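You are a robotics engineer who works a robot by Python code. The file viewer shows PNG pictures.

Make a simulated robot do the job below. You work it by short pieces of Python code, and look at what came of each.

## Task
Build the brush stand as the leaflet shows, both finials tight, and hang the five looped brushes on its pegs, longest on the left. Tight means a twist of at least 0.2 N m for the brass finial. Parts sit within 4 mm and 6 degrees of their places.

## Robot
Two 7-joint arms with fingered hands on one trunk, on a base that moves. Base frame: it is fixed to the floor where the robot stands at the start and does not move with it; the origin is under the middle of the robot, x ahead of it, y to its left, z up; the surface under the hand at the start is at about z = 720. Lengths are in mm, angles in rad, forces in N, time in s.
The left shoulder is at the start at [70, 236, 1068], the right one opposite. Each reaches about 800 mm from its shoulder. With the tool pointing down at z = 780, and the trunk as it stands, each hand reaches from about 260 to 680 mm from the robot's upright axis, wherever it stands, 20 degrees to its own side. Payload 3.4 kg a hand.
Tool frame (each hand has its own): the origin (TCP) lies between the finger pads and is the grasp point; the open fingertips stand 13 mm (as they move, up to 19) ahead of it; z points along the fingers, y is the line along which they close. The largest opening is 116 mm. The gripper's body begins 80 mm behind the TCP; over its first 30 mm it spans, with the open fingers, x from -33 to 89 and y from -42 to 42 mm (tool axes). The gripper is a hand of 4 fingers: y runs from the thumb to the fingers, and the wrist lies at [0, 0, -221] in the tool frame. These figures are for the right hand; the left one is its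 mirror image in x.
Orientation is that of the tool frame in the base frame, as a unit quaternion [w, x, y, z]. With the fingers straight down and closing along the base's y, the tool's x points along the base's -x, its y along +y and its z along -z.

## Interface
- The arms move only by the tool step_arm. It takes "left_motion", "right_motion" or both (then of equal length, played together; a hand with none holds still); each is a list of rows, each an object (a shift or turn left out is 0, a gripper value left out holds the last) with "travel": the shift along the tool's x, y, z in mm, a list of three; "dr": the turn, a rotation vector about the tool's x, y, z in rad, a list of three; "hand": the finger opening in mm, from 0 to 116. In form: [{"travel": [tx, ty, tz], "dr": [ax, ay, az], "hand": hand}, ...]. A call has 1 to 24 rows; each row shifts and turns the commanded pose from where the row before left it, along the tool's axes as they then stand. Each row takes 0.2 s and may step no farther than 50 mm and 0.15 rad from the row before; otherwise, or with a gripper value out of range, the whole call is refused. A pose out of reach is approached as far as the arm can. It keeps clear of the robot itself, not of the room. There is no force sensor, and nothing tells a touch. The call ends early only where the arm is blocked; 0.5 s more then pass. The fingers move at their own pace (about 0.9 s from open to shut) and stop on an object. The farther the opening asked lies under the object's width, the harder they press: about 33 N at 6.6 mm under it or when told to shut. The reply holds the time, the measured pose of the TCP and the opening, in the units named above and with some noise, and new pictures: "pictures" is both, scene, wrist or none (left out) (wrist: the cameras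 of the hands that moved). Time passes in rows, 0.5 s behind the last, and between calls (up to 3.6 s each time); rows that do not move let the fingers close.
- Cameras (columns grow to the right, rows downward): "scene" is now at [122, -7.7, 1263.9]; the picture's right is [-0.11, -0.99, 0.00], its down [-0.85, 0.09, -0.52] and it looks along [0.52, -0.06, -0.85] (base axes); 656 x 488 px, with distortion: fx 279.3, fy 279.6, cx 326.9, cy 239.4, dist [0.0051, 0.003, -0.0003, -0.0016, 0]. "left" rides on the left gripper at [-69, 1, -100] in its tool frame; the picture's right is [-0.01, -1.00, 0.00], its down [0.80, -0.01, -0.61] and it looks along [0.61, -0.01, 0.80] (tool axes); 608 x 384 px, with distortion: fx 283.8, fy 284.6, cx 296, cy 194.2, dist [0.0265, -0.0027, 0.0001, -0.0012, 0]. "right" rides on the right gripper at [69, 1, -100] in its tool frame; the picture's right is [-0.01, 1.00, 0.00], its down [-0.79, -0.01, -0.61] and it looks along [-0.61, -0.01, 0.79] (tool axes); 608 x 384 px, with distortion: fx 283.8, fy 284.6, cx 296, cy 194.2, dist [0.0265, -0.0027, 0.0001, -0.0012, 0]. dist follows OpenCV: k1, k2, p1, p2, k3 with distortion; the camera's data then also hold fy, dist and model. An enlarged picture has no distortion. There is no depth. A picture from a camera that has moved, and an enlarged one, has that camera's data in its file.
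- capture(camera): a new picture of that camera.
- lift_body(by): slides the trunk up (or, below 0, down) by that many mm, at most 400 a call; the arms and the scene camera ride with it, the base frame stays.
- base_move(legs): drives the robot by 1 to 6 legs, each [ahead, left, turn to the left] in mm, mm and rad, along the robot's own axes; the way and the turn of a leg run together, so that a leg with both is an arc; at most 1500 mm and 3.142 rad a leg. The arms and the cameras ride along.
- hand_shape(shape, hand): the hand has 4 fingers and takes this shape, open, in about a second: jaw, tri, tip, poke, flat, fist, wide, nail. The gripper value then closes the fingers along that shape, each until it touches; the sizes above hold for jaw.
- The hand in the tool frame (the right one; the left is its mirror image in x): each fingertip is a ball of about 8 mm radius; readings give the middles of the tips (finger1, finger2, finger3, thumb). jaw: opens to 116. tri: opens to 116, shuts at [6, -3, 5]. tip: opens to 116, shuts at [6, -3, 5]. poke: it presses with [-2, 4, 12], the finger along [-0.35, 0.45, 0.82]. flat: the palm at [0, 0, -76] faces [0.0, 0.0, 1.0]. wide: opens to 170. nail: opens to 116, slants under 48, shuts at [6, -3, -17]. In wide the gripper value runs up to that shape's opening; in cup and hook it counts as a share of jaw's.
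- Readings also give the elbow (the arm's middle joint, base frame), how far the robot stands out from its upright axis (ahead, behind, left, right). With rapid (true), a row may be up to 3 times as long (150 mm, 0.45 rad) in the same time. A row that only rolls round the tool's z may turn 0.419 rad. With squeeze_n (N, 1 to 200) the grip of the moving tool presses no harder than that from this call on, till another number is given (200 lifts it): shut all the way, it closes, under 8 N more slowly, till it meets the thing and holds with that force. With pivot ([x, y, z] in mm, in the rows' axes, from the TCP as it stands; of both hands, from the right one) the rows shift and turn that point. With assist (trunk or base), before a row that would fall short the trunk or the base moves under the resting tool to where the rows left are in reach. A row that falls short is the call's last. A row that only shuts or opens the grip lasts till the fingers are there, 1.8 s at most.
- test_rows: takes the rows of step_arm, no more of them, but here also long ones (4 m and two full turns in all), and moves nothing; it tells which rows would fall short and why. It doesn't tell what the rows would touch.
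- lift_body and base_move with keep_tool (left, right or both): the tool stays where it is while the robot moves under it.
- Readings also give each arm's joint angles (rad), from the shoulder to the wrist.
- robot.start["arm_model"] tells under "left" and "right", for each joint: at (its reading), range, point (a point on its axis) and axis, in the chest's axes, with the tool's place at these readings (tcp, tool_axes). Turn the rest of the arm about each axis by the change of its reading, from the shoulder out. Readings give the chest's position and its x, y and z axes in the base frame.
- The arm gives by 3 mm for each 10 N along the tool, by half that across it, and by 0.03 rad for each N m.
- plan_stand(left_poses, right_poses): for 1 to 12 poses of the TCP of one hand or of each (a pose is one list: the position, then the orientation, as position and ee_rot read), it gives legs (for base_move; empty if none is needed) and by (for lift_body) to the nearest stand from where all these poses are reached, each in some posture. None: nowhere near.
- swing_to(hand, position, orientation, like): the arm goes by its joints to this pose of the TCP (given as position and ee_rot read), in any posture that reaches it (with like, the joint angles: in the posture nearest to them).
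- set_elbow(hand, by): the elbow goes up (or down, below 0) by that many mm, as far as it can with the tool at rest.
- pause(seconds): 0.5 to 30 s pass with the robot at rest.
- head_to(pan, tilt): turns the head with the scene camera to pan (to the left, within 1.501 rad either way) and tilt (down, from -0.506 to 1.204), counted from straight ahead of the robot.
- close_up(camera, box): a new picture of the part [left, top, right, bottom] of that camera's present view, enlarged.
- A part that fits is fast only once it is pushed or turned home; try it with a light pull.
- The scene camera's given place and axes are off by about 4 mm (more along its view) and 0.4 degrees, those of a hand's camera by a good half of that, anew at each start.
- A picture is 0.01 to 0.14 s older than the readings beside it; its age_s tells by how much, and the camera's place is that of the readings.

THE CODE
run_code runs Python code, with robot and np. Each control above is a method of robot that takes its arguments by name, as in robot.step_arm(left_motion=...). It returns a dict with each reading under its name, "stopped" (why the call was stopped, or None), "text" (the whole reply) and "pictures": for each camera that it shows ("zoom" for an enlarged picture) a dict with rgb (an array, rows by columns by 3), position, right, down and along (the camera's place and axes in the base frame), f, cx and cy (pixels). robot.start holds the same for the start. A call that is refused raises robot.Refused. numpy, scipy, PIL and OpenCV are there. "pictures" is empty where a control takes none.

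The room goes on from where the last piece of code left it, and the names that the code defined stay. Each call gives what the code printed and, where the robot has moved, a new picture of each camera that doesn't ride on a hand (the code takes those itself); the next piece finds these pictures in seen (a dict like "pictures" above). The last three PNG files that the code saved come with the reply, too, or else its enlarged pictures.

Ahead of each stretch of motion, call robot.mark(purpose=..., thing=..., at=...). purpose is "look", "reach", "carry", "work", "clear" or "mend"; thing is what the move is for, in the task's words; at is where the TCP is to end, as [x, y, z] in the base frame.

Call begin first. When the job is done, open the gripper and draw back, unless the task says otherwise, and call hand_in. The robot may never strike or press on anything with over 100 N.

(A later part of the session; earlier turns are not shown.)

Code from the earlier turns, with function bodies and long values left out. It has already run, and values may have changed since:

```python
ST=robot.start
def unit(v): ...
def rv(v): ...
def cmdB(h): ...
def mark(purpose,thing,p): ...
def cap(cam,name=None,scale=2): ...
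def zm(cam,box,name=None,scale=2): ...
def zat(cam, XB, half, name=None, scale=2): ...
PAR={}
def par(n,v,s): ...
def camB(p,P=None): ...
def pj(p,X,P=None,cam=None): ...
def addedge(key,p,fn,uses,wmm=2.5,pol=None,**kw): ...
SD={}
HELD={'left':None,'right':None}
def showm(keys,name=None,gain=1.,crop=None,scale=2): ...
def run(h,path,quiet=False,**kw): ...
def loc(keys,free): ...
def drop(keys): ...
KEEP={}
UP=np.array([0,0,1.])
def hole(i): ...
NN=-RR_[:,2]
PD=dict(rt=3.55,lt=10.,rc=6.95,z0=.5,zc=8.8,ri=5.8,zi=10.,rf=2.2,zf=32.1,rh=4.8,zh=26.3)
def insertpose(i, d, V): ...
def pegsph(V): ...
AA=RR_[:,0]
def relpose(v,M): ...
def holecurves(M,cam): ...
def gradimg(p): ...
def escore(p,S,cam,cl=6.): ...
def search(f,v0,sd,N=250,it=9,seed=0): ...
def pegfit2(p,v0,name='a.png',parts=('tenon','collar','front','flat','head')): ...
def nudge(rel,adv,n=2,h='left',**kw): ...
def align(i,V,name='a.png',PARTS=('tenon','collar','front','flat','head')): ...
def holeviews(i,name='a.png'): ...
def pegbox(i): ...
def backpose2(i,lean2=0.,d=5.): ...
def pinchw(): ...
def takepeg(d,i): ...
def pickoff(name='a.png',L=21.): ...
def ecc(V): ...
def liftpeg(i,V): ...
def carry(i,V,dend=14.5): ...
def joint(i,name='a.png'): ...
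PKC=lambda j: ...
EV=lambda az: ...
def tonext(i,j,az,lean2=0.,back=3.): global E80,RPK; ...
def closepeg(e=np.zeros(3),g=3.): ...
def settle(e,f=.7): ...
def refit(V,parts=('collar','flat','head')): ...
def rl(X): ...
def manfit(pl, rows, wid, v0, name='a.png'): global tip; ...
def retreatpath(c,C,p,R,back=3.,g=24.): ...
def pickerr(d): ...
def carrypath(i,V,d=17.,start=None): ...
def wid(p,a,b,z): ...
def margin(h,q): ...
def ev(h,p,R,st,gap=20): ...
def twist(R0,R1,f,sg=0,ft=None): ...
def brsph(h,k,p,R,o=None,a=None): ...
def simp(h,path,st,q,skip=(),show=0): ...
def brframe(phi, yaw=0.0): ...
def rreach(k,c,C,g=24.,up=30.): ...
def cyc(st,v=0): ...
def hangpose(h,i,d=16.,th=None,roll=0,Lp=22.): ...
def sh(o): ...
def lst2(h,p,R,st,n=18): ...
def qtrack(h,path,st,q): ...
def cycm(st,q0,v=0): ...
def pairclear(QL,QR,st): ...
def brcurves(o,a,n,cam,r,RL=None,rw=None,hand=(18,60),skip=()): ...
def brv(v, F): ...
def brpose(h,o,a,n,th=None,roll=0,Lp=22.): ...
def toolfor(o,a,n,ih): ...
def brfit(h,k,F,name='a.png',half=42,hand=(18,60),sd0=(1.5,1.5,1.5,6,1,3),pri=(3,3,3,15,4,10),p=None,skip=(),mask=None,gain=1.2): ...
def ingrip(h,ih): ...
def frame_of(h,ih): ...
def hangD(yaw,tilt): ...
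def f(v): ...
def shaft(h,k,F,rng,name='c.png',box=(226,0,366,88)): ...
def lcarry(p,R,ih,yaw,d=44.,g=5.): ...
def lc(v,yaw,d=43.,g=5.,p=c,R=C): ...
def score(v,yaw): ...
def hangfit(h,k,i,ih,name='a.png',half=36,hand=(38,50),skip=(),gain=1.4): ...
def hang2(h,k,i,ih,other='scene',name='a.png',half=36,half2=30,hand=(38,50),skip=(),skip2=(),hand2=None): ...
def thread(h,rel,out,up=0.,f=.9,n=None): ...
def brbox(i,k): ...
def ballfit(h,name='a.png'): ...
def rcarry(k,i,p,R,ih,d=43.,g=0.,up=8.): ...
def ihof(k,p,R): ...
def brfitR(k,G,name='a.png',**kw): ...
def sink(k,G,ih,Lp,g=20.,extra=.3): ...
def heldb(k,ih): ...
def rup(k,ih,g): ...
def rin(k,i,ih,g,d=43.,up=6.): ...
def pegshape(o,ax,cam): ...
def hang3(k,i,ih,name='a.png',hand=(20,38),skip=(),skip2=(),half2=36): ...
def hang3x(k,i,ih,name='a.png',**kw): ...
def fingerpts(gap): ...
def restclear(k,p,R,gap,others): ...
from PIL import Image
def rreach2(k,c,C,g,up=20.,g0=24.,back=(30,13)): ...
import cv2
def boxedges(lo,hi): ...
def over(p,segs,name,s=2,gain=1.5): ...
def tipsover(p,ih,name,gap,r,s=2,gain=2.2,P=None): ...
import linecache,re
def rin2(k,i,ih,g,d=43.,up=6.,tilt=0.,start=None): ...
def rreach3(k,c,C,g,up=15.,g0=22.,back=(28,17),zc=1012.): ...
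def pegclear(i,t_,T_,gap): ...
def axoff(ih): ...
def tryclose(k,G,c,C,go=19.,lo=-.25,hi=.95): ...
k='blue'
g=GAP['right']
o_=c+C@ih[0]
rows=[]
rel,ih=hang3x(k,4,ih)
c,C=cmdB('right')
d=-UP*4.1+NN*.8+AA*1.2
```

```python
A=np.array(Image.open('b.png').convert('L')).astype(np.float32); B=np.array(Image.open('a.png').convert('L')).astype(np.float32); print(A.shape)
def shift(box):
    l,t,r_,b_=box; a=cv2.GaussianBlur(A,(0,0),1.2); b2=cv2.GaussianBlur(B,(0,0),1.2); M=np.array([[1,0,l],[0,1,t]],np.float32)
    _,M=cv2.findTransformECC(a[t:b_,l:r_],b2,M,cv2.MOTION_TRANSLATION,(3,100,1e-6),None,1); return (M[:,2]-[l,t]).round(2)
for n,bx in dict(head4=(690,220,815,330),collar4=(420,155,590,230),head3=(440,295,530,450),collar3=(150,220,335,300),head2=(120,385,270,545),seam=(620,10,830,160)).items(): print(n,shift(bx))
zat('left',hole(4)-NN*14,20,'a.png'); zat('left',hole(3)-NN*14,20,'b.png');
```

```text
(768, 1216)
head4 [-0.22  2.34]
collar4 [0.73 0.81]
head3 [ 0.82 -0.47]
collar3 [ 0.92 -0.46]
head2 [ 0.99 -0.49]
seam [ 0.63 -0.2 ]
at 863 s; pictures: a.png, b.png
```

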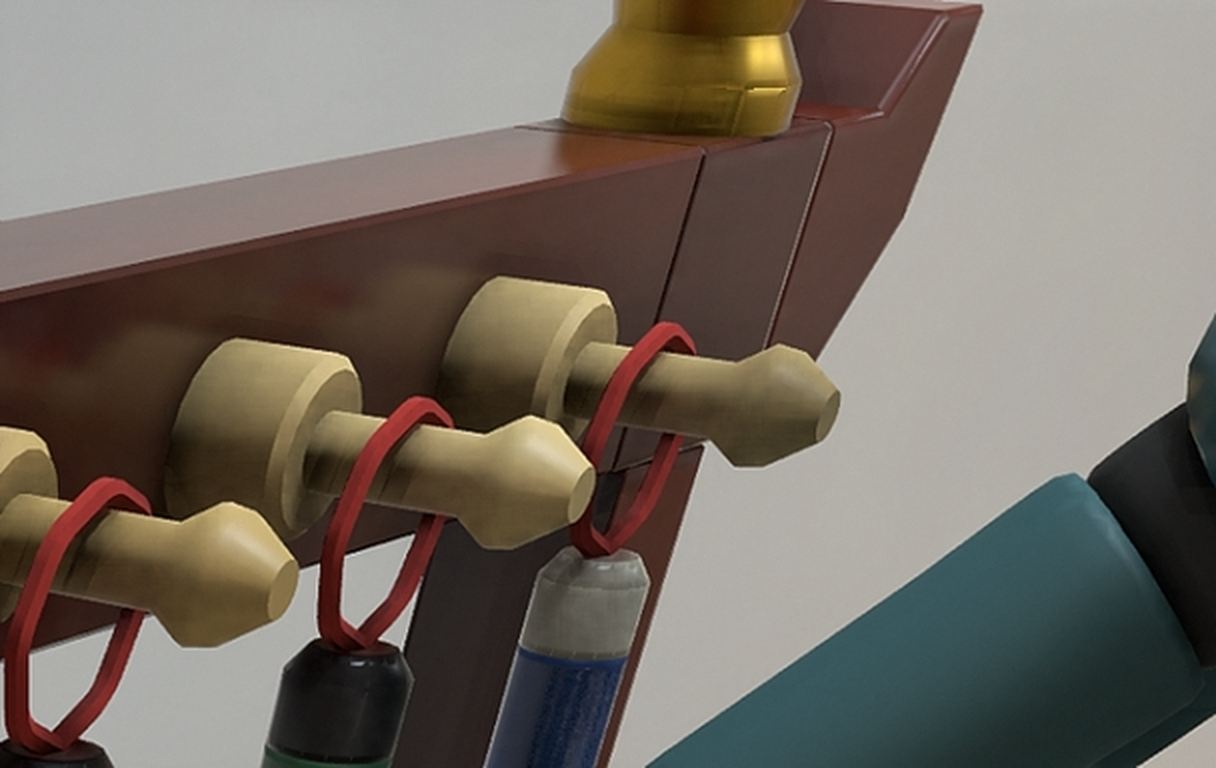

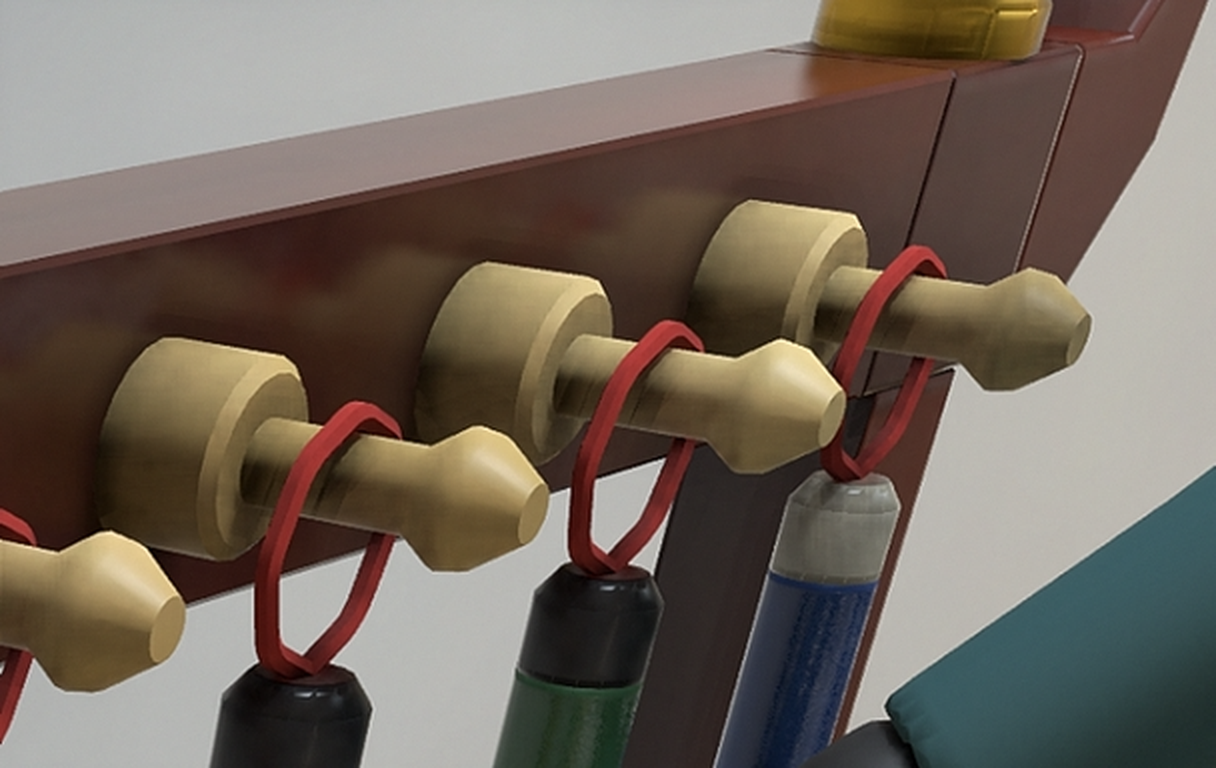

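```python
ks=sorted([k_ for k_ in linecache.cache if re.match(r'code\d+$',k_)],key=lambda s:int(s[4:]))
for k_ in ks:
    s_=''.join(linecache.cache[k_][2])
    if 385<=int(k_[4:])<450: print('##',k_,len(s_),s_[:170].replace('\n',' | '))
print(PD)
```

```text
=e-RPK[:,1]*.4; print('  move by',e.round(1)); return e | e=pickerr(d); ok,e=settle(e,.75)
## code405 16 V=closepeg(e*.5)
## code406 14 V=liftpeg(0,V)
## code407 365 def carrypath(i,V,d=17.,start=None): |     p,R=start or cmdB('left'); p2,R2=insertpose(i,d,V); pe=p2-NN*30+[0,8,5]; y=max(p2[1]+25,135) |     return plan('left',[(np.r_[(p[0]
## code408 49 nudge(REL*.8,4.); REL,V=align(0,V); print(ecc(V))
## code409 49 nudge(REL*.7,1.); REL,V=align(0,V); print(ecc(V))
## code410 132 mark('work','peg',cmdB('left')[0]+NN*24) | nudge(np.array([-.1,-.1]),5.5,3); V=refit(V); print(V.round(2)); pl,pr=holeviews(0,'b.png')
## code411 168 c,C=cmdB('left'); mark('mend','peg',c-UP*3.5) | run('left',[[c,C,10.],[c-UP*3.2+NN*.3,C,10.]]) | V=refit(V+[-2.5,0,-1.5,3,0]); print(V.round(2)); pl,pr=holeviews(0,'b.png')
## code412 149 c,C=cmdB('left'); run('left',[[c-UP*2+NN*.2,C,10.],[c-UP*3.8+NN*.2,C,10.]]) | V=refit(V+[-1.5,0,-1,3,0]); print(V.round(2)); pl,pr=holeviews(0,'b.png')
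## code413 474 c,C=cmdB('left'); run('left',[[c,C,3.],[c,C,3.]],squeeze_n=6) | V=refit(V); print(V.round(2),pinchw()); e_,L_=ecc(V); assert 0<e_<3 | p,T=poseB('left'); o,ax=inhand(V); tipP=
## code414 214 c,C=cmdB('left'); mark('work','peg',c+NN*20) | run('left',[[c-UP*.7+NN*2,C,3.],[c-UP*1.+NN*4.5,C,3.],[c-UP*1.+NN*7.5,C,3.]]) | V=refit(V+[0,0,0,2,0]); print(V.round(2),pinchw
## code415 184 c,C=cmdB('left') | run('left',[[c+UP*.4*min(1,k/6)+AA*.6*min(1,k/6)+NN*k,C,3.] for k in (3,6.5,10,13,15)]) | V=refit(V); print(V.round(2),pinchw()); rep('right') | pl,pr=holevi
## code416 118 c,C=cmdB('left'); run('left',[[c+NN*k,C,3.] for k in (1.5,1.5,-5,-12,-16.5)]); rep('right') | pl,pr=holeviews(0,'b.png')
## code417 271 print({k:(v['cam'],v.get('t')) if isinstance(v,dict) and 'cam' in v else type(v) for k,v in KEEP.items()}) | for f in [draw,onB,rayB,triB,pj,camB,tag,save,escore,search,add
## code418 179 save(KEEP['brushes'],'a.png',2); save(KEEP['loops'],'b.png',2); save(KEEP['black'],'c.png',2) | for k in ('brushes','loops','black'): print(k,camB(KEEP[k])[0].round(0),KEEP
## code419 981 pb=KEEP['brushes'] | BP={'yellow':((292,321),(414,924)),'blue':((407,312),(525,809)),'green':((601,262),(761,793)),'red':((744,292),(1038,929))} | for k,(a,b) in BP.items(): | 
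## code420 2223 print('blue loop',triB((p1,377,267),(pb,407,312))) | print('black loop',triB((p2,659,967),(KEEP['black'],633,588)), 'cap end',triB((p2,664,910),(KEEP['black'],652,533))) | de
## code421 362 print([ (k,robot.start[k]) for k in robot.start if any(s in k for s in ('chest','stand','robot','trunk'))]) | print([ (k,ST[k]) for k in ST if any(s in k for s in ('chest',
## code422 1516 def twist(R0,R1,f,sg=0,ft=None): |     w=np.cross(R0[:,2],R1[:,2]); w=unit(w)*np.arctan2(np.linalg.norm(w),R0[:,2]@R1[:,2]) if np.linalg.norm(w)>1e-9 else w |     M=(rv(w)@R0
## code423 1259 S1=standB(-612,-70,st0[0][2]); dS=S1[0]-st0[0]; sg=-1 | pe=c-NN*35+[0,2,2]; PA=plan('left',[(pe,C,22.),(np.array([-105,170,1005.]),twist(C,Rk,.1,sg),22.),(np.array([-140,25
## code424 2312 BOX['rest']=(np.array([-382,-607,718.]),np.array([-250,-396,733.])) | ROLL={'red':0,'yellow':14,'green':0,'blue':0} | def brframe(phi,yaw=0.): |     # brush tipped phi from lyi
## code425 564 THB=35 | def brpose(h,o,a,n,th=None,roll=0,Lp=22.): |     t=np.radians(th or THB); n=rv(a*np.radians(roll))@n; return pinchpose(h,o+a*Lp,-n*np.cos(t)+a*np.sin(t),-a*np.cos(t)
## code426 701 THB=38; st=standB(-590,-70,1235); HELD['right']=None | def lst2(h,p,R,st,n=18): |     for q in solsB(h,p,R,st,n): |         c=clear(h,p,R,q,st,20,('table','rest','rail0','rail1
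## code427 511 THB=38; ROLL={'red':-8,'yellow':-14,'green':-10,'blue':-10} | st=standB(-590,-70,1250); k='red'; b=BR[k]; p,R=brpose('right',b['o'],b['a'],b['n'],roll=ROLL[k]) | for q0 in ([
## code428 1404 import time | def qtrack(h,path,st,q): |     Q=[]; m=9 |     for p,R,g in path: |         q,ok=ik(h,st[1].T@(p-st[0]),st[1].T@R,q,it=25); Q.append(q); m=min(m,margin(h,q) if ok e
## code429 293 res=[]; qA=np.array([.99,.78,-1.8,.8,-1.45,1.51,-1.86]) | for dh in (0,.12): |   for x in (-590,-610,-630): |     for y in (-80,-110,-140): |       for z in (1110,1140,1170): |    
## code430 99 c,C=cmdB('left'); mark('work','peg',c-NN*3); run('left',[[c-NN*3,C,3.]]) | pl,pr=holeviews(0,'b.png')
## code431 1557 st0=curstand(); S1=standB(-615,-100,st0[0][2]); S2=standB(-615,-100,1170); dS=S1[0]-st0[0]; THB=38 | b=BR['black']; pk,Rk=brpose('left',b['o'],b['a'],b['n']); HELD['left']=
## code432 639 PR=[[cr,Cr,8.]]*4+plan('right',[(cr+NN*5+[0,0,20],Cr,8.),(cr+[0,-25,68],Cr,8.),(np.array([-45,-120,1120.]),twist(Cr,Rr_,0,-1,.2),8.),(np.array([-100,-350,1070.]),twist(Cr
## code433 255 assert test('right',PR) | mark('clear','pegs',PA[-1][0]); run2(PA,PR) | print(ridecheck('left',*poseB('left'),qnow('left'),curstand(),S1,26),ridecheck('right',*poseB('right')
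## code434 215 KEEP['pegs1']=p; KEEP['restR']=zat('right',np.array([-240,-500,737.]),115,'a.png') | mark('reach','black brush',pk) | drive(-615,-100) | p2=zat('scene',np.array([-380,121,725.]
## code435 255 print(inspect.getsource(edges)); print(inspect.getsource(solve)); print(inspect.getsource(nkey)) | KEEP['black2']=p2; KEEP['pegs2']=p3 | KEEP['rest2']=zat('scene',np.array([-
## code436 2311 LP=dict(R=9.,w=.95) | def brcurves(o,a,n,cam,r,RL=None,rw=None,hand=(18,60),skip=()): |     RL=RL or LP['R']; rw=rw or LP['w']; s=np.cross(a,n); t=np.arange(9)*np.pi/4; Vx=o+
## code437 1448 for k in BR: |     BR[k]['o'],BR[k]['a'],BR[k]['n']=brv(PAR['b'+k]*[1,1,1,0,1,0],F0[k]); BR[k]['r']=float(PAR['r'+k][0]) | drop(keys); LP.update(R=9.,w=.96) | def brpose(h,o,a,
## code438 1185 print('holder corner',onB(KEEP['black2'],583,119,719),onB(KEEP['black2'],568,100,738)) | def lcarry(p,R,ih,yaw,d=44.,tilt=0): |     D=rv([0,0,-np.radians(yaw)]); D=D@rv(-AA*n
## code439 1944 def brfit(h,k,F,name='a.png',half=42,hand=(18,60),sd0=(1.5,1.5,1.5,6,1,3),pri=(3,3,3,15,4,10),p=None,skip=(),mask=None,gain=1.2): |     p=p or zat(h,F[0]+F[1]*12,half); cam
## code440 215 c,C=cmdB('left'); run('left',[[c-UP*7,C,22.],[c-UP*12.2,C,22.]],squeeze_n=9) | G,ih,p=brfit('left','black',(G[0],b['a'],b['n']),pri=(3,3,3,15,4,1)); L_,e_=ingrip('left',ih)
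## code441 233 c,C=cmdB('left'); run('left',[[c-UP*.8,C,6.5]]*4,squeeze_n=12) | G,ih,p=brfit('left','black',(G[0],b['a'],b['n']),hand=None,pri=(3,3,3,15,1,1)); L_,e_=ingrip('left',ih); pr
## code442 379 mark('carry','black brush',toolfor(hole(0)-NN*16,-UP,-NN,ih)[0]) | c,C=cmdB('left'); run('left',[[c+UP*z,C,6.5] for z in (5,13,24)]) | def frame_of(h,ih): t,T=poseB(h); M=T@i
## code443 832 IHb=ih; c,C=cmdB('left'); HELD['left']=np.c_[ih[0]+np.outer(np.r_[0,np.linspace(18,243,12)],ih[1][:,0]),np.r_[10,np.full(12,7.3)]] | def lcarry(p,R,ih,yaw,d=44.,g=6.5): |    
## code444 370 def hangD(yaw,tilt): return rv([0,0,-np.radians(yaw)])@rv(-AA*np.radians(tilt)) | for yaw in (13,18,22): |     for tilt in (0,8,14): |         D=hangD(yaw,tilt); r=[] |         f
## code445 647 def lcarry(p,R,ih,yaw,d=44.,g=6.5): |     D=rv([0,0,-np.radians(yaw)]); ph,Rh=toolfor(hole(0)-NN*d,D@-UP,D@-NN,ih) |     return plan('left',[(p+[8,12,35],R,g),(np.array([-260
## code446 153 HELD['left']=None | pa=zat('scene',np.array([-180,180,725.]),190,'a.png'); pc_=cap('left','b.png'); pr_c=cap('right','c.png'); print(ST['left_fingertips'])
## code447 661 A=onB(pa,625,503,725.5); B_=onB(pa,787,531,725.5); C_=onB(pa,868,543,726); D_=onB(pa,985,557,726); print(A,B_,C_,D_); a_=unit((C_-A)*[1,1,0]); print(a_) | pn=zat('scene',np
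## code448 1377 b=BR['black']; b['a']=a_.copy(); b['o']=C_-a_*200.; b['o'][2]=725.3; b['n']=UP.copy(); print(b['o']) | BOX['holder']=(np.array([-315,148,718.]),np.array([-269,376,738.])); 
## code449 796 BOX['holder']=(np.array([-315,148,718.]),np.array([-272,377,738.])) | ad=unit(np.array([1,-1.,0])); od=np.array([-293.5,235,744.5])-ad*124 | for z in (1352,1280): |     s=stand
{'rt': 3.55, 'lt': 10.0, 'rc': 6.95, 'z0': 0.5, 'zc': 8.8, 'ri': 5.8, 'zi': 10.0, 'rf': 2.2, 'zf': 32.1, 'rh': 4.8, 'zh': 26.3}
at 863 s; pictures: none, as the robot has not moved
```

```python
ims=[]
for i in range(5):
    M=hole(i); q_=zat('left',M-NN*16,22); c2=camB(q_); e1,e2=c2[1][:,0],c2[1][:,1]
    x,s2=max((search(lambda x:escore(q_,pegshape(M+e1*x[0]+e2*x[1],-NN,c2[0]),c2,14.),[0,0],[2,2],N=160,it=7,seed=j) for j in range(2)),key=lambda x:x[1])
    par('pt',np.zeros(5),[3,3,3,3,.5]); PAR['pt']=np.r_[e1*x[0]+e2*x[1],0,0]
    fn=lambda P,M=M,c2=c2:pegshape(M+P['pt'][:3],unit(-NN+UP*np.radians(P['pt'][3])+AA*np.radians(P['pt'][4])),c2[0])
    for w_ in (.5,.3): n_=addedge('pt',q_,fn,['pt'],w_,thr=2,step=3); res=loc(['pt'],['pt'])
    print(i,n_,round(res,2),PAR['pt'].round(2),SD['pt'].round(2)); ims.append(showm(['pt'],None,1.3,scale=1.)); drop(['pt'])
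Image.fromarray(np.vstack([np.hstack(ims[:3]),np.hstack(ims[3:]+[ims[0]*0])])).save('a.png')
```

```text
0 38 0.27 [ 0.92 -0.92  0.04  0.14  0.08] [0.67 0.6  0.22 0.25 0.43]
1 35 0.28 [ 0.56 -0.64  0.03 -0.32 -0.2 ] [0.67 0.82 0.24 0.24 0.46]
2 30 0.31 [ 0.01 -0.38  0.06 -0.33 -0.02] [0.74 1.1  0.26 0.23 0.49]
3 25 0.55 [-0.43  0.21  0.14 -0.4   0.14] [0.54 0.93 0.19 0.28 0.47]
4 26 0.28 [-0.19 -1.27 -0.05 -0.46  0.08] [0.5  1.01 0.18 0.24 0.47]
at 863 s; pictures: a.png
```

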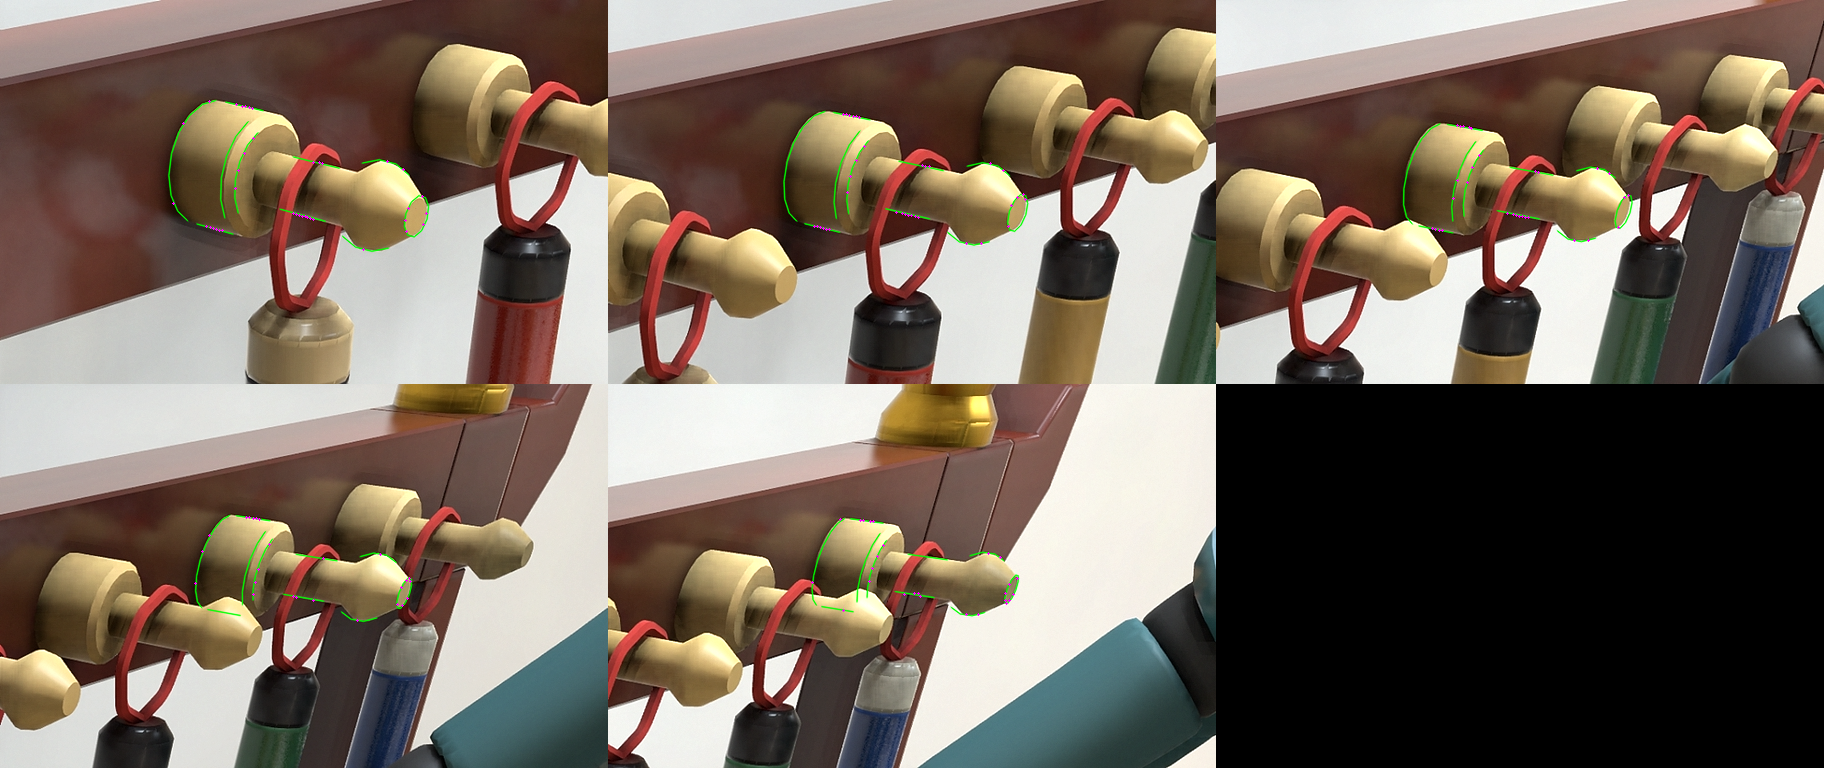

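```python
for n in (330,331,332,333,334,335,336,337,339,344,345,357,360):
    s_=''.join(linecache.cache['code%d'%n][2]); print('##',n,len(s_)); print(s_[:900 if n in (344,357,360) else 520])
zm('right',[236,0,356,76],'a.png'); zat('scene',hole(4)-NN*10,30,'b.png');
```

```text
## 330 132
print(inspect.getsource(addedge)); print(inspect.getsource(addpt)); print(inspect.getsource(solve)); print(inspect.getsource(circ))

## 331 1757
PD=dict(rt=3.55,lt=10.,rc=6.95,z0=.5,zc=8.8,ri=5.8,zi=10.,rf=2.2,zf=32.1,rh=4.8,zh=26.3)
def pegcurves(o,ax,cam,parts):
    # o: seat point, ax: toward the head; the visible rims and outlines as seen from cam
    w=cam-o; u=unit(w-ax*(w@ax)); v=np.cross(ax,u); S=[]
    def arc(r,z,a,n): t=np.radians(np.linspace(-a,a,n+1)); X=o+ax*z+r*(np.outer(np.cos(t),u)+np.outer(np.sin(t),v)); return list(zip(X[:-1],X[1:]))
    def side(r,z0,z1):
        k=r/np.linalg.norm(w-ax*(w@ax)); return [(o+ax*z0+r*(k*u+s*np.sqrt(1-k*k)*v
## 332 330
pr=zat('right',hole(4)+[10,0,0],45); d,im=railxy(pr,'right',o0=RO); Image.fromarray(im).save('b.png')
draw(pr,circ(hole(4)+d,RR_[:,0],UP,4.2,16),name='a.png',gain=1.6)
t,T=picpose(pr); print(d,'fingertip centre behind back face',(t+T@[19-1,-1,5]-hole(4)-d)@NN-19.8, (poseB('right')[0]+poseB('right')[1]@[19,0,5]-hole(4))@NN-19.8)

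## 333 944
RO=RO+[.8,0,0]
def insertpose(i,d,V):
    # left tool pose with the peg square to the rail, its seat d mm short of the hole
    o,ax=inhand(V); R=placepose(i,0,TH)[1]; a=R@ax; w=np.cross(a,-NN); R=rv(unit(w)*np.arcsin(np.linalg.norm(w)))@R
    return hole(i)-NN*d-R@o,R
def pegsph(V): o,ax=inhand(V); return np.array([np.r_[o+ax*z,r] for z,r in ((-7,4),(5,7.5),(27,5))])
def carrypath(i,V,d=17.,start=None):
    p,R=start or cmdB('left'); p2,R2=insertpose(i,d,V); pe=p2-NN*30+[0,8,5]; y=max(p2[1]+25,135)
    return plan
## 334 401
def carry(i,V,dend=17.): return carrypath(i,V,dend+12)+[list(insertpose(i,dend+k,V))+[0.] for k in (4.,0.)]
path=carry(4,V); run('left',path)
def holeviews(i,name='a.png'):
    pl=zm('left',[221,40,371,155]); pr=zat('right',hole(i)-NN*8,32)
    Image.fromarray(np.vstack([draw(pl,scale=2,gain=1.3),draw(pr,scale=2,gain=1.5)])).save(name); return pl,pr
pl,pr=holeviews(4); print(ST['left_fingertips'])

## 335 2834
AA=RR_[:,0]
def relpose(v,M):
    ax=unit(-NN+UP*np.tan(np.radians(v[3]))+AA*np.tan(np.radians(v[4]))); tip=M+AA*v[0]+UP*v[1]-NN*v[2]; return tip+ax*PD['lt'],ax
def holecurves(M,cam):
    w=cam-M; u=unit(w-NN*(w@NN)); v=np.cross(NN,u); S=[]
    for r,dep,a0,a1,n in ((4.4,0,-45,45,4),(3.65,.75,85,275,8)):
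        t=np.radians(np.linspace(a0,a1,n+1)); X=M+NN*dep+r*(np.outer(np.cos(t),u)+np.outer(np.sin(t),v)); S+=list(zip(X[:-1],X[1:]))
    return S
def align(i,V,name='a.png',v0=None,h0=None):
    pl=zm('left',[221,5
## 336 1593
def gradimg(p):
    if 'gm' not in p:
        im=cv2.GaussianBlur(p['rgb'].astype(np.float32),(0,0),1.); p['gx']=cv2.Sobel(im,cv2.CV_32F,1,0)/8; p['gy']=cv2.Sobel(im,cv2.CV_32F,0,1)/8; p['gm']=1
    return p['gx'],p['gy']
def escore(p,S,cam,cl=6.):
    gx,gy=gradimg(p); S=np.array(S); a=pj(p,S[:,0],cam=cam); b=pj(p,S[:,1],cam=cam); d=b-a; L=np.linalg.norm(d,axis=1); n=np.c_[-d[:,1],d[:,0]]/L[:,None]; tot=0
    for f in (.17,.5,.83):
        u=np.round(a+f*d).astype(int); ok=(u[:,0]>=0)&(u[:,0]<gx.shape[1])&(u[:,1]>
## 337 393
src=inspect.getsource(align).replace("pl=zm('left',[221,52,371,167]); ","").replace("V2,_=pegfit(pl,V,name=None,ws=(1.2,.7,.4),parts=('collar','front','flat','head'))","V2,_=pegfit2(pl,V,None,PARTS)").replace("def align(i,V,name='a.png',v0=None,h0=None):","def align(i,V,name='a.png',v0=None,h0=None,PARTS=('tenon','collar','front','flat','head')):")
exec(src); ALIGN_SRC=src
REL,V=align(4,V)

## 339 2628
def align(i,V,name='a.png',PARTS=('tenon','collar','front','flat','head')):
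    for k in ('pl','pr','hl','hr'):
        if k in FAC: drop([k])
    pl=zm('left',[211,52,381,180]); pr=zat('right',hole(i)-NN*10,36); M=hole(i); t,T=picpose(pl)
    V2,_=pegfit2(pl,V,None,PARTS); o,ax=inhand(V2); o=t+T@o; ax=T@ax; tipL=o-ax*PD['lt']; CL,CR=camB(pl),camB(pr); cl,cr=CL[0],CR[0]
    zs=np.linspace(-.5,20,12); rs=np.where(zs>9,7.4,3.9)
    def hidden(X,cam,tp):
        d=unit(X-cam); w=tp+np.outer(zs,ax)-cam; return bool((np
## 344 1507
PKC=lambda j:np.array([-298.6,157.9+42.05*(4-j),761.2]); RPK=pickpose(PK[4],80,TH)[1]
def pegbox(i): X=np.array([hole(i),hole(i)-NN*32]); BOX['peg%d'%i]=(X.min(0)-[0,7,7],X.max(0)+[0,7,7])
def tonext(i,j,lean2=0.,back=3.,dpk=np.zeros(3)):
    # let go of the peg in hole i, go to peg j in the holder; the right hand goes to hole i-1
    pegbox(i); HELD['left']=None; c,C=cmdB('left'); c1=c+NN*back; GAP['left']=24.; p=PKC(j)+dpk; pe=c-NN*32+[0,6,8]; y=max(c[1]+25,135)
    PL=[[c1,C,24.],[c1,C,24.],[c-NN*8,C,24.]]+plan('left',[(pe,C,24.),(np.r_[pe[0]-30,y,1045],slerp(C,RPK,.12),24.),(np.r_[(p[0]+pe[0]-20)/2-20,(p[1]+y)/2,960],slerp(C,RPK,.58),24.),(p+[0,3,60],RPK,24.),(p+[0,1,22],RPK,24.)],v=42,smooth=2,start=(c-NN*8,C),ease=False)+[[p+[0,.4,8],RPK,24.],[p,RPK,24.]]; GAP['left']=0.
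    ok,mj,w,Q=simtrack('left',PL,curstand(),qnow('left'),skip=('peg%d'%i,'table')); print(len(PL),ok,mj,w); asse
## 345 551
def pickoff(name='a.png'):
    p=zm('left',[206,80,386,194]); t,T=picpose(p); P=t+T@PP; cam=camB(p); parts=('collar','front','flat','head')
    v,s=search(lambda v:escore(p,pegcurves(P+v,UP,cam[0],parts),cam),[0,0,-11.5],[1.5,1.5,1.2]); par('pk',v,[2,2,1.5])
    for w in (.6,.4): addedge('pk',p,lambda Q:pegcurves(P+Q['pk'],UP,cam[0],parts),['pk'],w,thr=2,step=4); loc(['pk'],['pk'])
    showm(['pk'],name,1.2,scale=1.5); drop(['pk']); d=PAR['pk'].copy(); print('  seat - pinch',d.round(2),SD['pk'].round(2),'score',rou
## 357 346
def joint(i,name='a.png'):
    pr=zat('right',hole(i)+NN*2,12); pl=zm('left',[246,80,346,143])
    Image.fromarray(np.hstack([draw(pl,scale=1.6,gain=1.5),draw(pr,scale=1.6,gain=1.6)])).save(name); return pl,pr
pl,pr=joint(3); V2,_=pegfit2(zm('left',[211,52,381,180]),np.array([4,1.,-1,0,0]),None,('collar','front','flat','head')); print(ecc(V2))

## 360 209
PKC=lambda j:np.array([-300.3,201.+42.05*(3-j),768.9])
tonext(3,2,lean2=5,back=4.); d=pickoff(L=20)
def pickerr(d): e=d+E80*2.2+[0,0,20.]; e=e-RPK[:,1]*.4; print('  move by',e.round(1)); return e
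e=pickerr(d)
at 863 s; pictures: a.png, b.png
```

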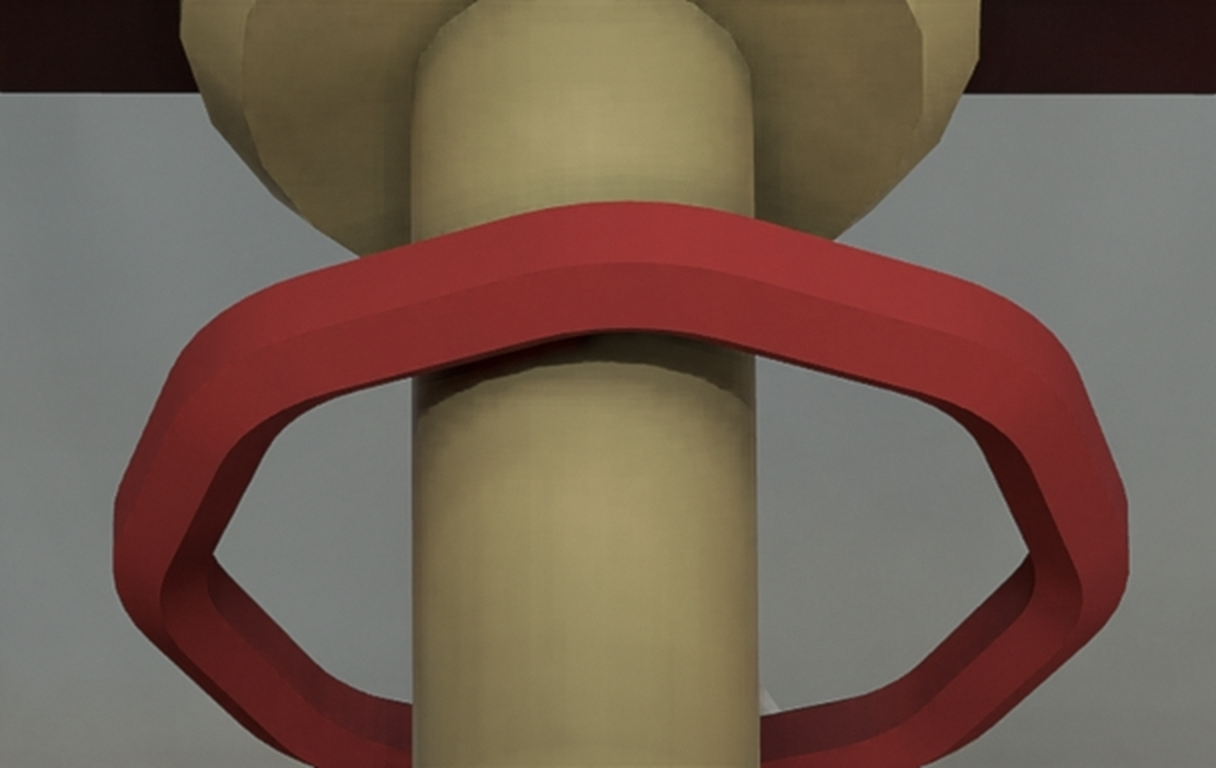

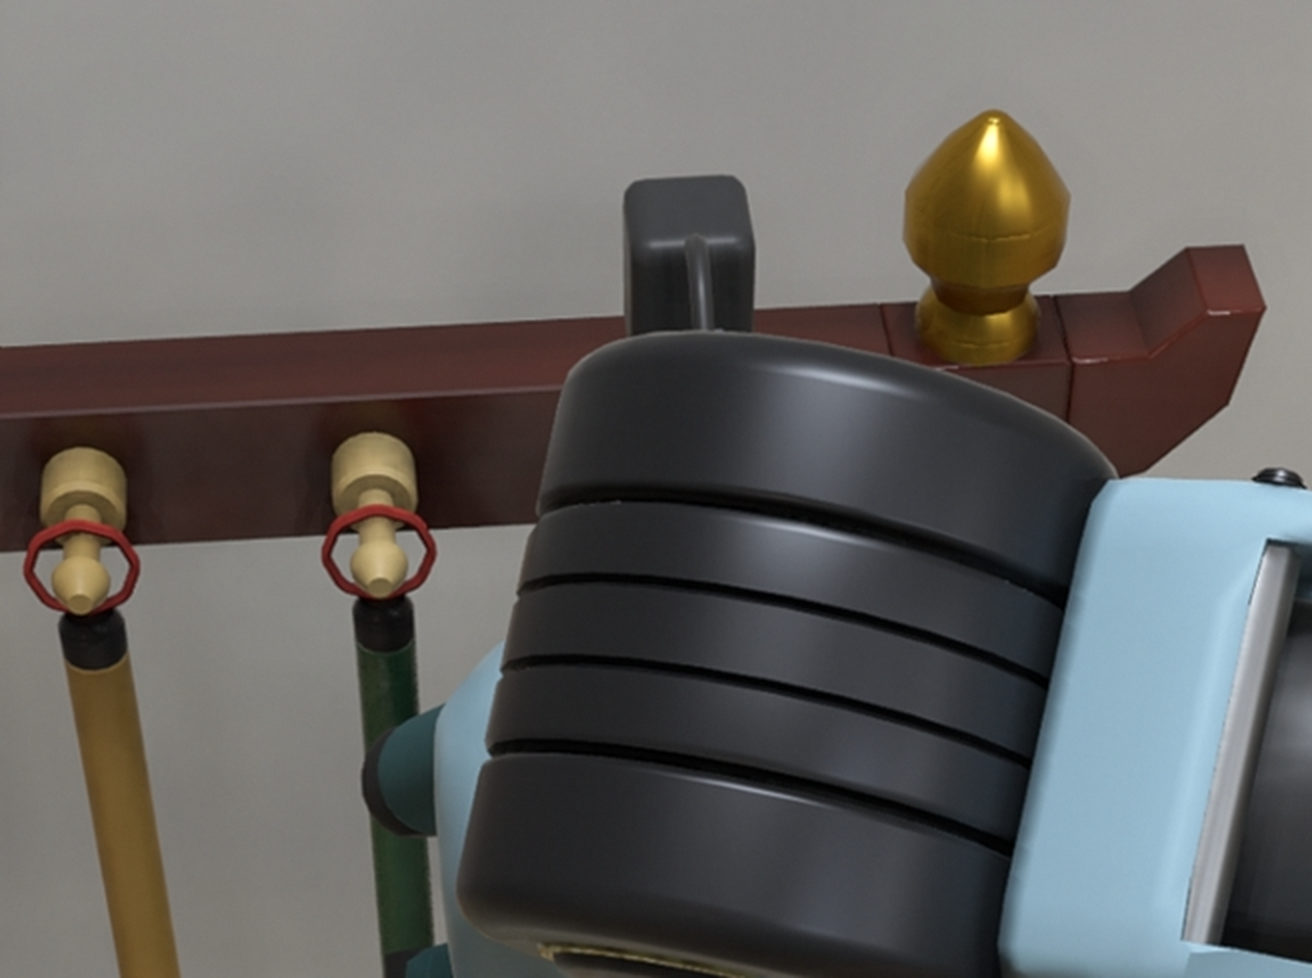

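```python
from scipy.ndimage import map_coordinates
def midline(p,cam,M,s_list,rad,half=1.6,show=None):
    # offset of the middle between the upper and lower outline from the model axis, in mm, at stations s along the peg
    im=cv2.GaussianBlur(p['rgb'].astype(np.float32),(0,0),.8); out=[]
    for s_,r_ in zip(s_list,rad):
        X=M-NN*s_; v=unit(np.cross(-NN,cam[0]-X)); v*=np.sign(v[2]); e=[]
        for sg in (1,-1):
            tt=np.linspace(-half,half,81); uv=pj(p,X+np.outer(sg*(r_+tt),v),cam=cam)
            pr_=np.stack([map_coordinates(im[...,ch],[uv[:,1],uv[:,0]],order=3,mode='nearest') for ch in range(3)],1); gr=np.linalg.norm(np.gradient(pr_,axis=0),axis=1); j=int(np.argmax(gr[3:-3]))+3
            w=np.clip(gr[j-3:j+4]-gr[j]*.5,0,None); t0=(w@tt[j-3:j+4])/w.sum(); e.append(r_+t0)
            if show is not None: u=(pj(p,[X+sg*(r_+t0)*v],cam=cam)[0]+.5)*2-.5; cv2.circle(show,(int(round(u[0])),int(round(u[1]))),2,(0,255,0),-1)
        out.append(((e[0]-e[1])/2,(e[0]+e[1])/2))
    return np.array(out)
PZ=[zat('left',hole(i)-NN*17,18) for i in range(5)]; cam0=camB(PZ[0]); ims=[]
for i,p_ in enumerate(PZ):
    sh=cv2.resize(p_['rgb'],None,fx=2,fy=2,interpolation=cv2.INTER_CUBIC); r_=midline(p_,cam0,hole(i),[13.5,19.5,20.5,26,26.6,30.5],[2.9,2.9,2.9,4.8,4.8,3.2],half=1.3,show=sh); ims.append(cv2.resize(sh,(608,384),interpolation=cv2.INTER_AREA))
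    print(i,'mid',r_[:,0].round(2),'radius',r_[:,1].round(2))
Image.fromarray(np.vstack([np.hstack(ims[:3]),np.hstack(ims[3:]+[ims[0]*0])])).save('a.png')
```

```text
0 mid [0.08 0.38 0.37 0.4  0.43 0.41] radius [3.26 2.97 2.97 4.69 4.64 3.09]
1 mid [ 0.14  0.09 -0.51  0.06  0.06  0.07] radius [3.   3.   3.59 4.73 4.64 2.97]
2 mid [ 0.63 -0.   -0.02 -0.05 -0.02 -0.06] radius [2.41 3.   3.   4.71 4.69 3.1 ]
3 mid [ 0.6   0.02  0.02 -0.08 -0.04 -0.03] radius [2.46 3.   2.99 4.61 4.74 3.29]
4 mid [ 0.61 -0.03 -0.04 -0.09 -0.08 -0.1 ] radius [2.39 3.   3.   4.38 4.69 3.46]
at 863 s; pictures: a.png
```

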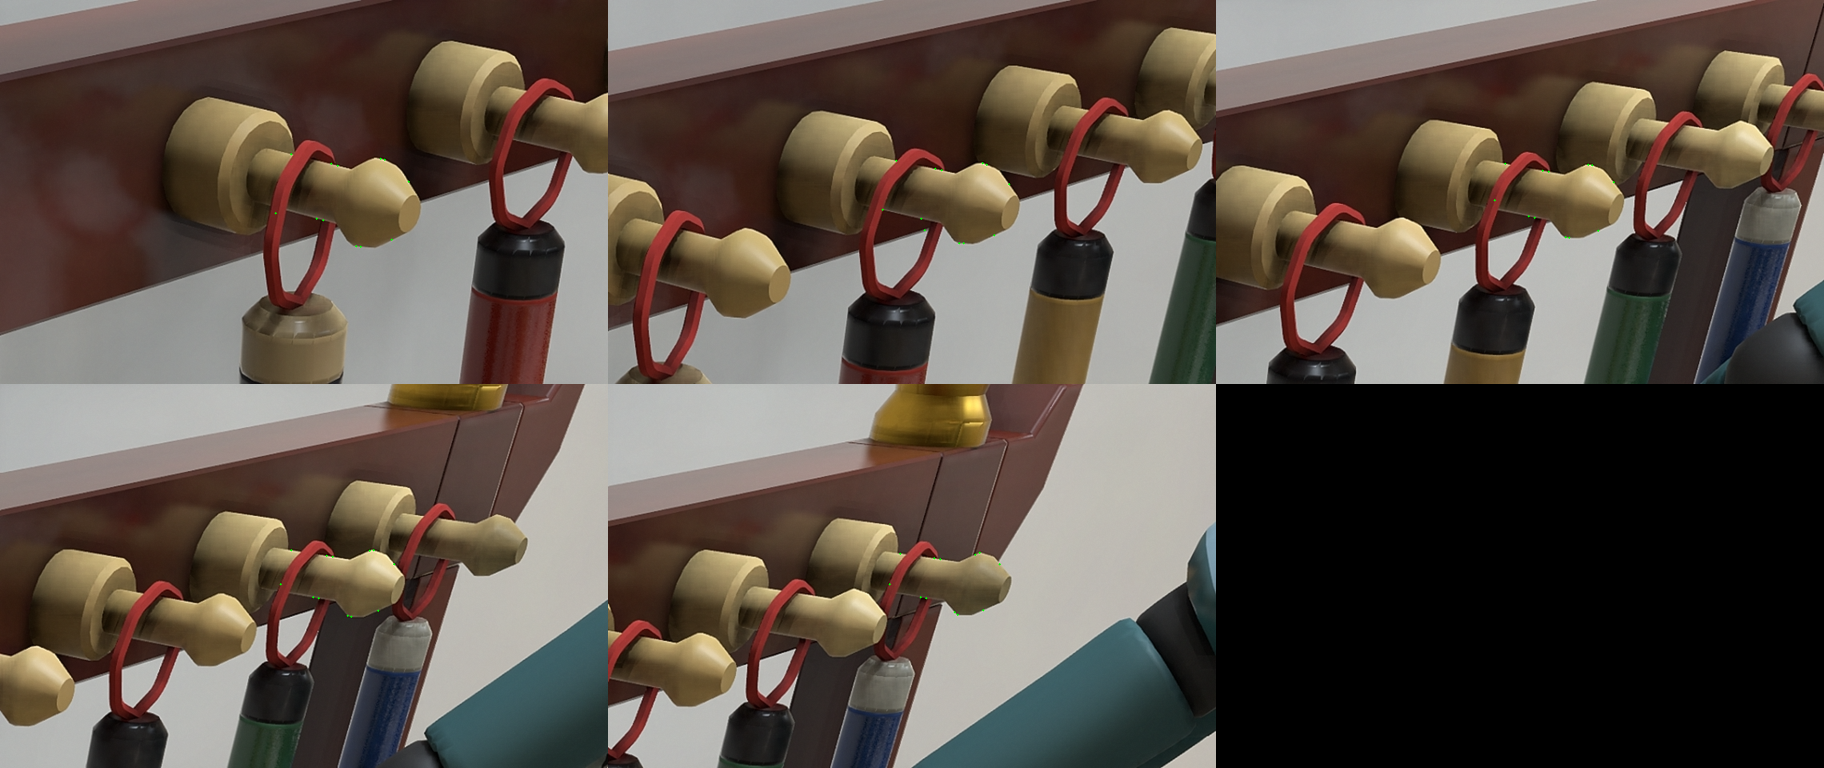

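```python
def radial(p,cam,X,dirs,half=.9):
    im=cv2.GaussianBlur(p['rgb'].astype(np.float32),(0,0),.7); out=[]
    for x,d in zip(X,dirs):
        u0=pj(p,[x],cam=cam)[0]; sc=p['f']/((x-cam[0])@cam[1][:,2]); tt=np.linspace(-half,half,61); uv=u0+np.outer(tt*sc,d)
        pr_=np.stack([map_coordinates(im[...,ch],[uv[:,1],uv[:,0]],order=3,mode='nearest') for ch in range(3)],1); gr=np.linalg.norm(np.gradient(pr_,axis=0),axis=1); j=int(np.argmax(gr[3:-3]))+3
        w=np.clip(gr[j-3:j+4]-gr[j]*.5,0,None); t0=(w@tt[j-3:j+4])/w.sum(); out.append((t0,gr[j],*(u0+t0*sc*d)))
    return np.array(out)
ims=[]
for i,p_ in enumerate(PZ):
    M=hole(i); w=cam0[0]-M; u=unit(w+NN*(w@-NN)); v=np.cross(-NN,u); res=[]; sh=cv2.resize(p_['rgb'],None,fx=3,fy=3,interpolation=cv2.INTER_CUBIC)
    for s_,r_,angs in ((32.1,2.2,(150,165,180,195,210)),(32.1,2.2,(-30,-15,0,15,30)),(10.,5.8,(-30,-15,0,15,30)),(8.8,6.95,(-30,-15,0,15,30)),(.5,6.95,(-30,-15,0,15,30))):
        a_=np.radians(angs); X=M-NN*s_+r_*(np.outer(np.cos(a_),u)+np.outer(np.sin(a_),v)); d=pj(p_,X-NN,cam=cam0)-pj(p_,X,cam=cam0); sc=p_['f']/((X[0]-cam0[0])@cam0[1][:,2]); k_=np.linalg.norm(d[2])/sc
        o=radial(p_,cam0,X,d/np.linalg.norm(d,axis=1)[:,None],half=.75); res.append(np.median(o[:,0])/k_)
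        for q2 in o: cv2.circle(sh,(int(round((q2[2]+.5)*3-.5)),int(round((q2[3]+.5)*3-.5))),2,(0,255,0),-1)
    cc=((pj(p_,[M-NN*15],cam=cam0)[0]+.5)*3).astype(int); ims.append(cv2.resize(sh[max(cc[1]-230,0):cc[1]+230,max(cc[0]-420,0):cc[0]+420],(608,333),interpolation=cv2.INTER_AREA)); print(i,np.round(res,2))
Image.fromarray(np.vstack([np.hstack(ims[:3]),np.hstack(ims[3:]+[ims[0]*0])])).save('a.png')
```

```text
0 [-0.43 -0.08  0.12  0.49 -0.11]
1 [-0.41 -0.16  0.    0.33 -0.25]
2 [-0.13  0.05  0.25  0.51 -0.08]
3 [0.25 0.43 0.56 0.75 0.22]
4 [ 0.63  0.68 -0.51  0.43  0.49]
at 863 s; pictures: a.png
```

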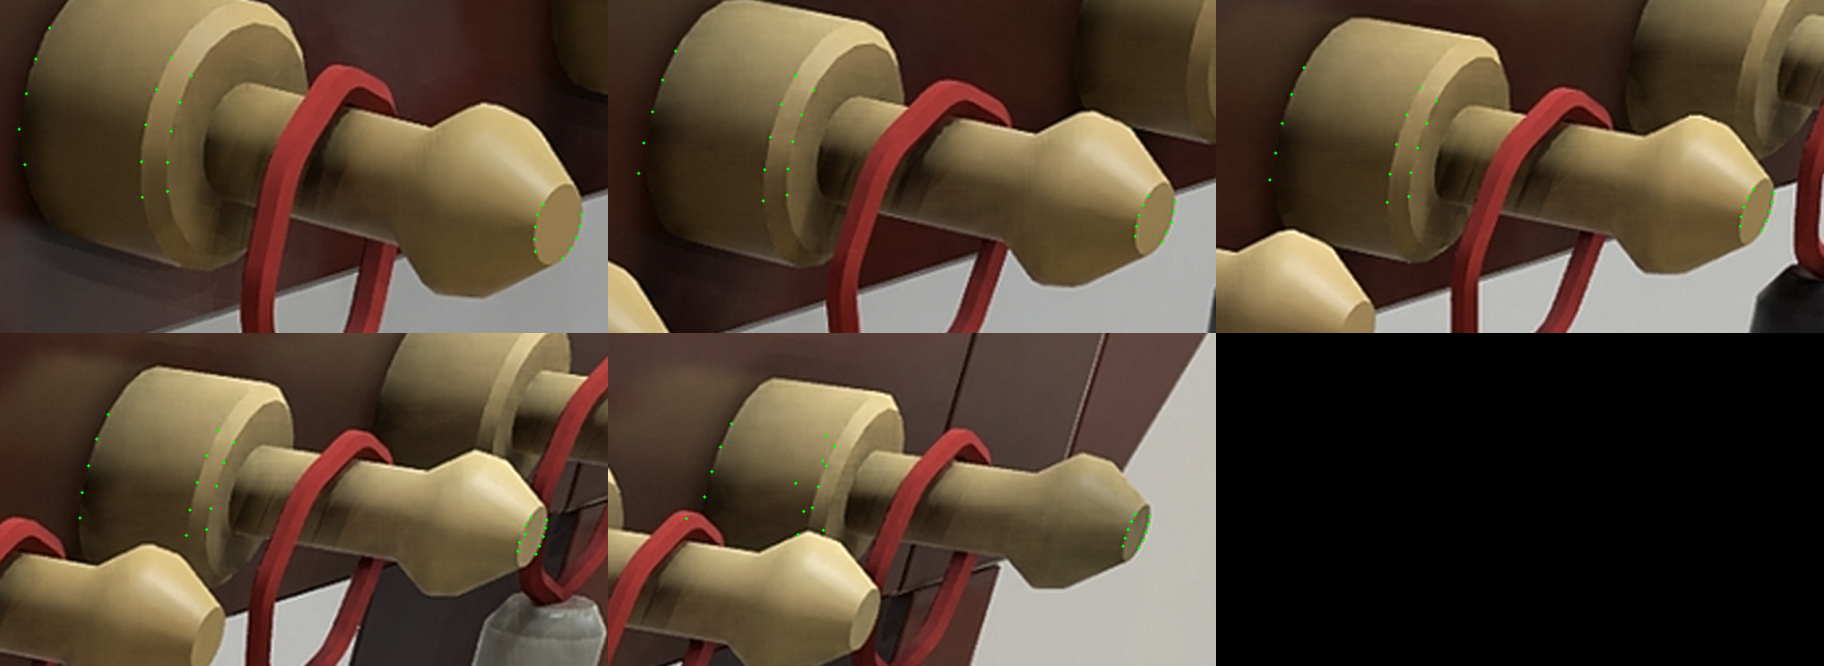

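```python
zat('left',hole(2)-NN*20-UP*8,36,'a.png'); zat('left',hole(3)-NN*20-UP*8,36,'b.png');
KEEP['PZ863']=PZ; KEEP['p4_863']=zm('left',[380,10,480,73])
```

```text
at 863 s; pictures: a.png, b.png
```

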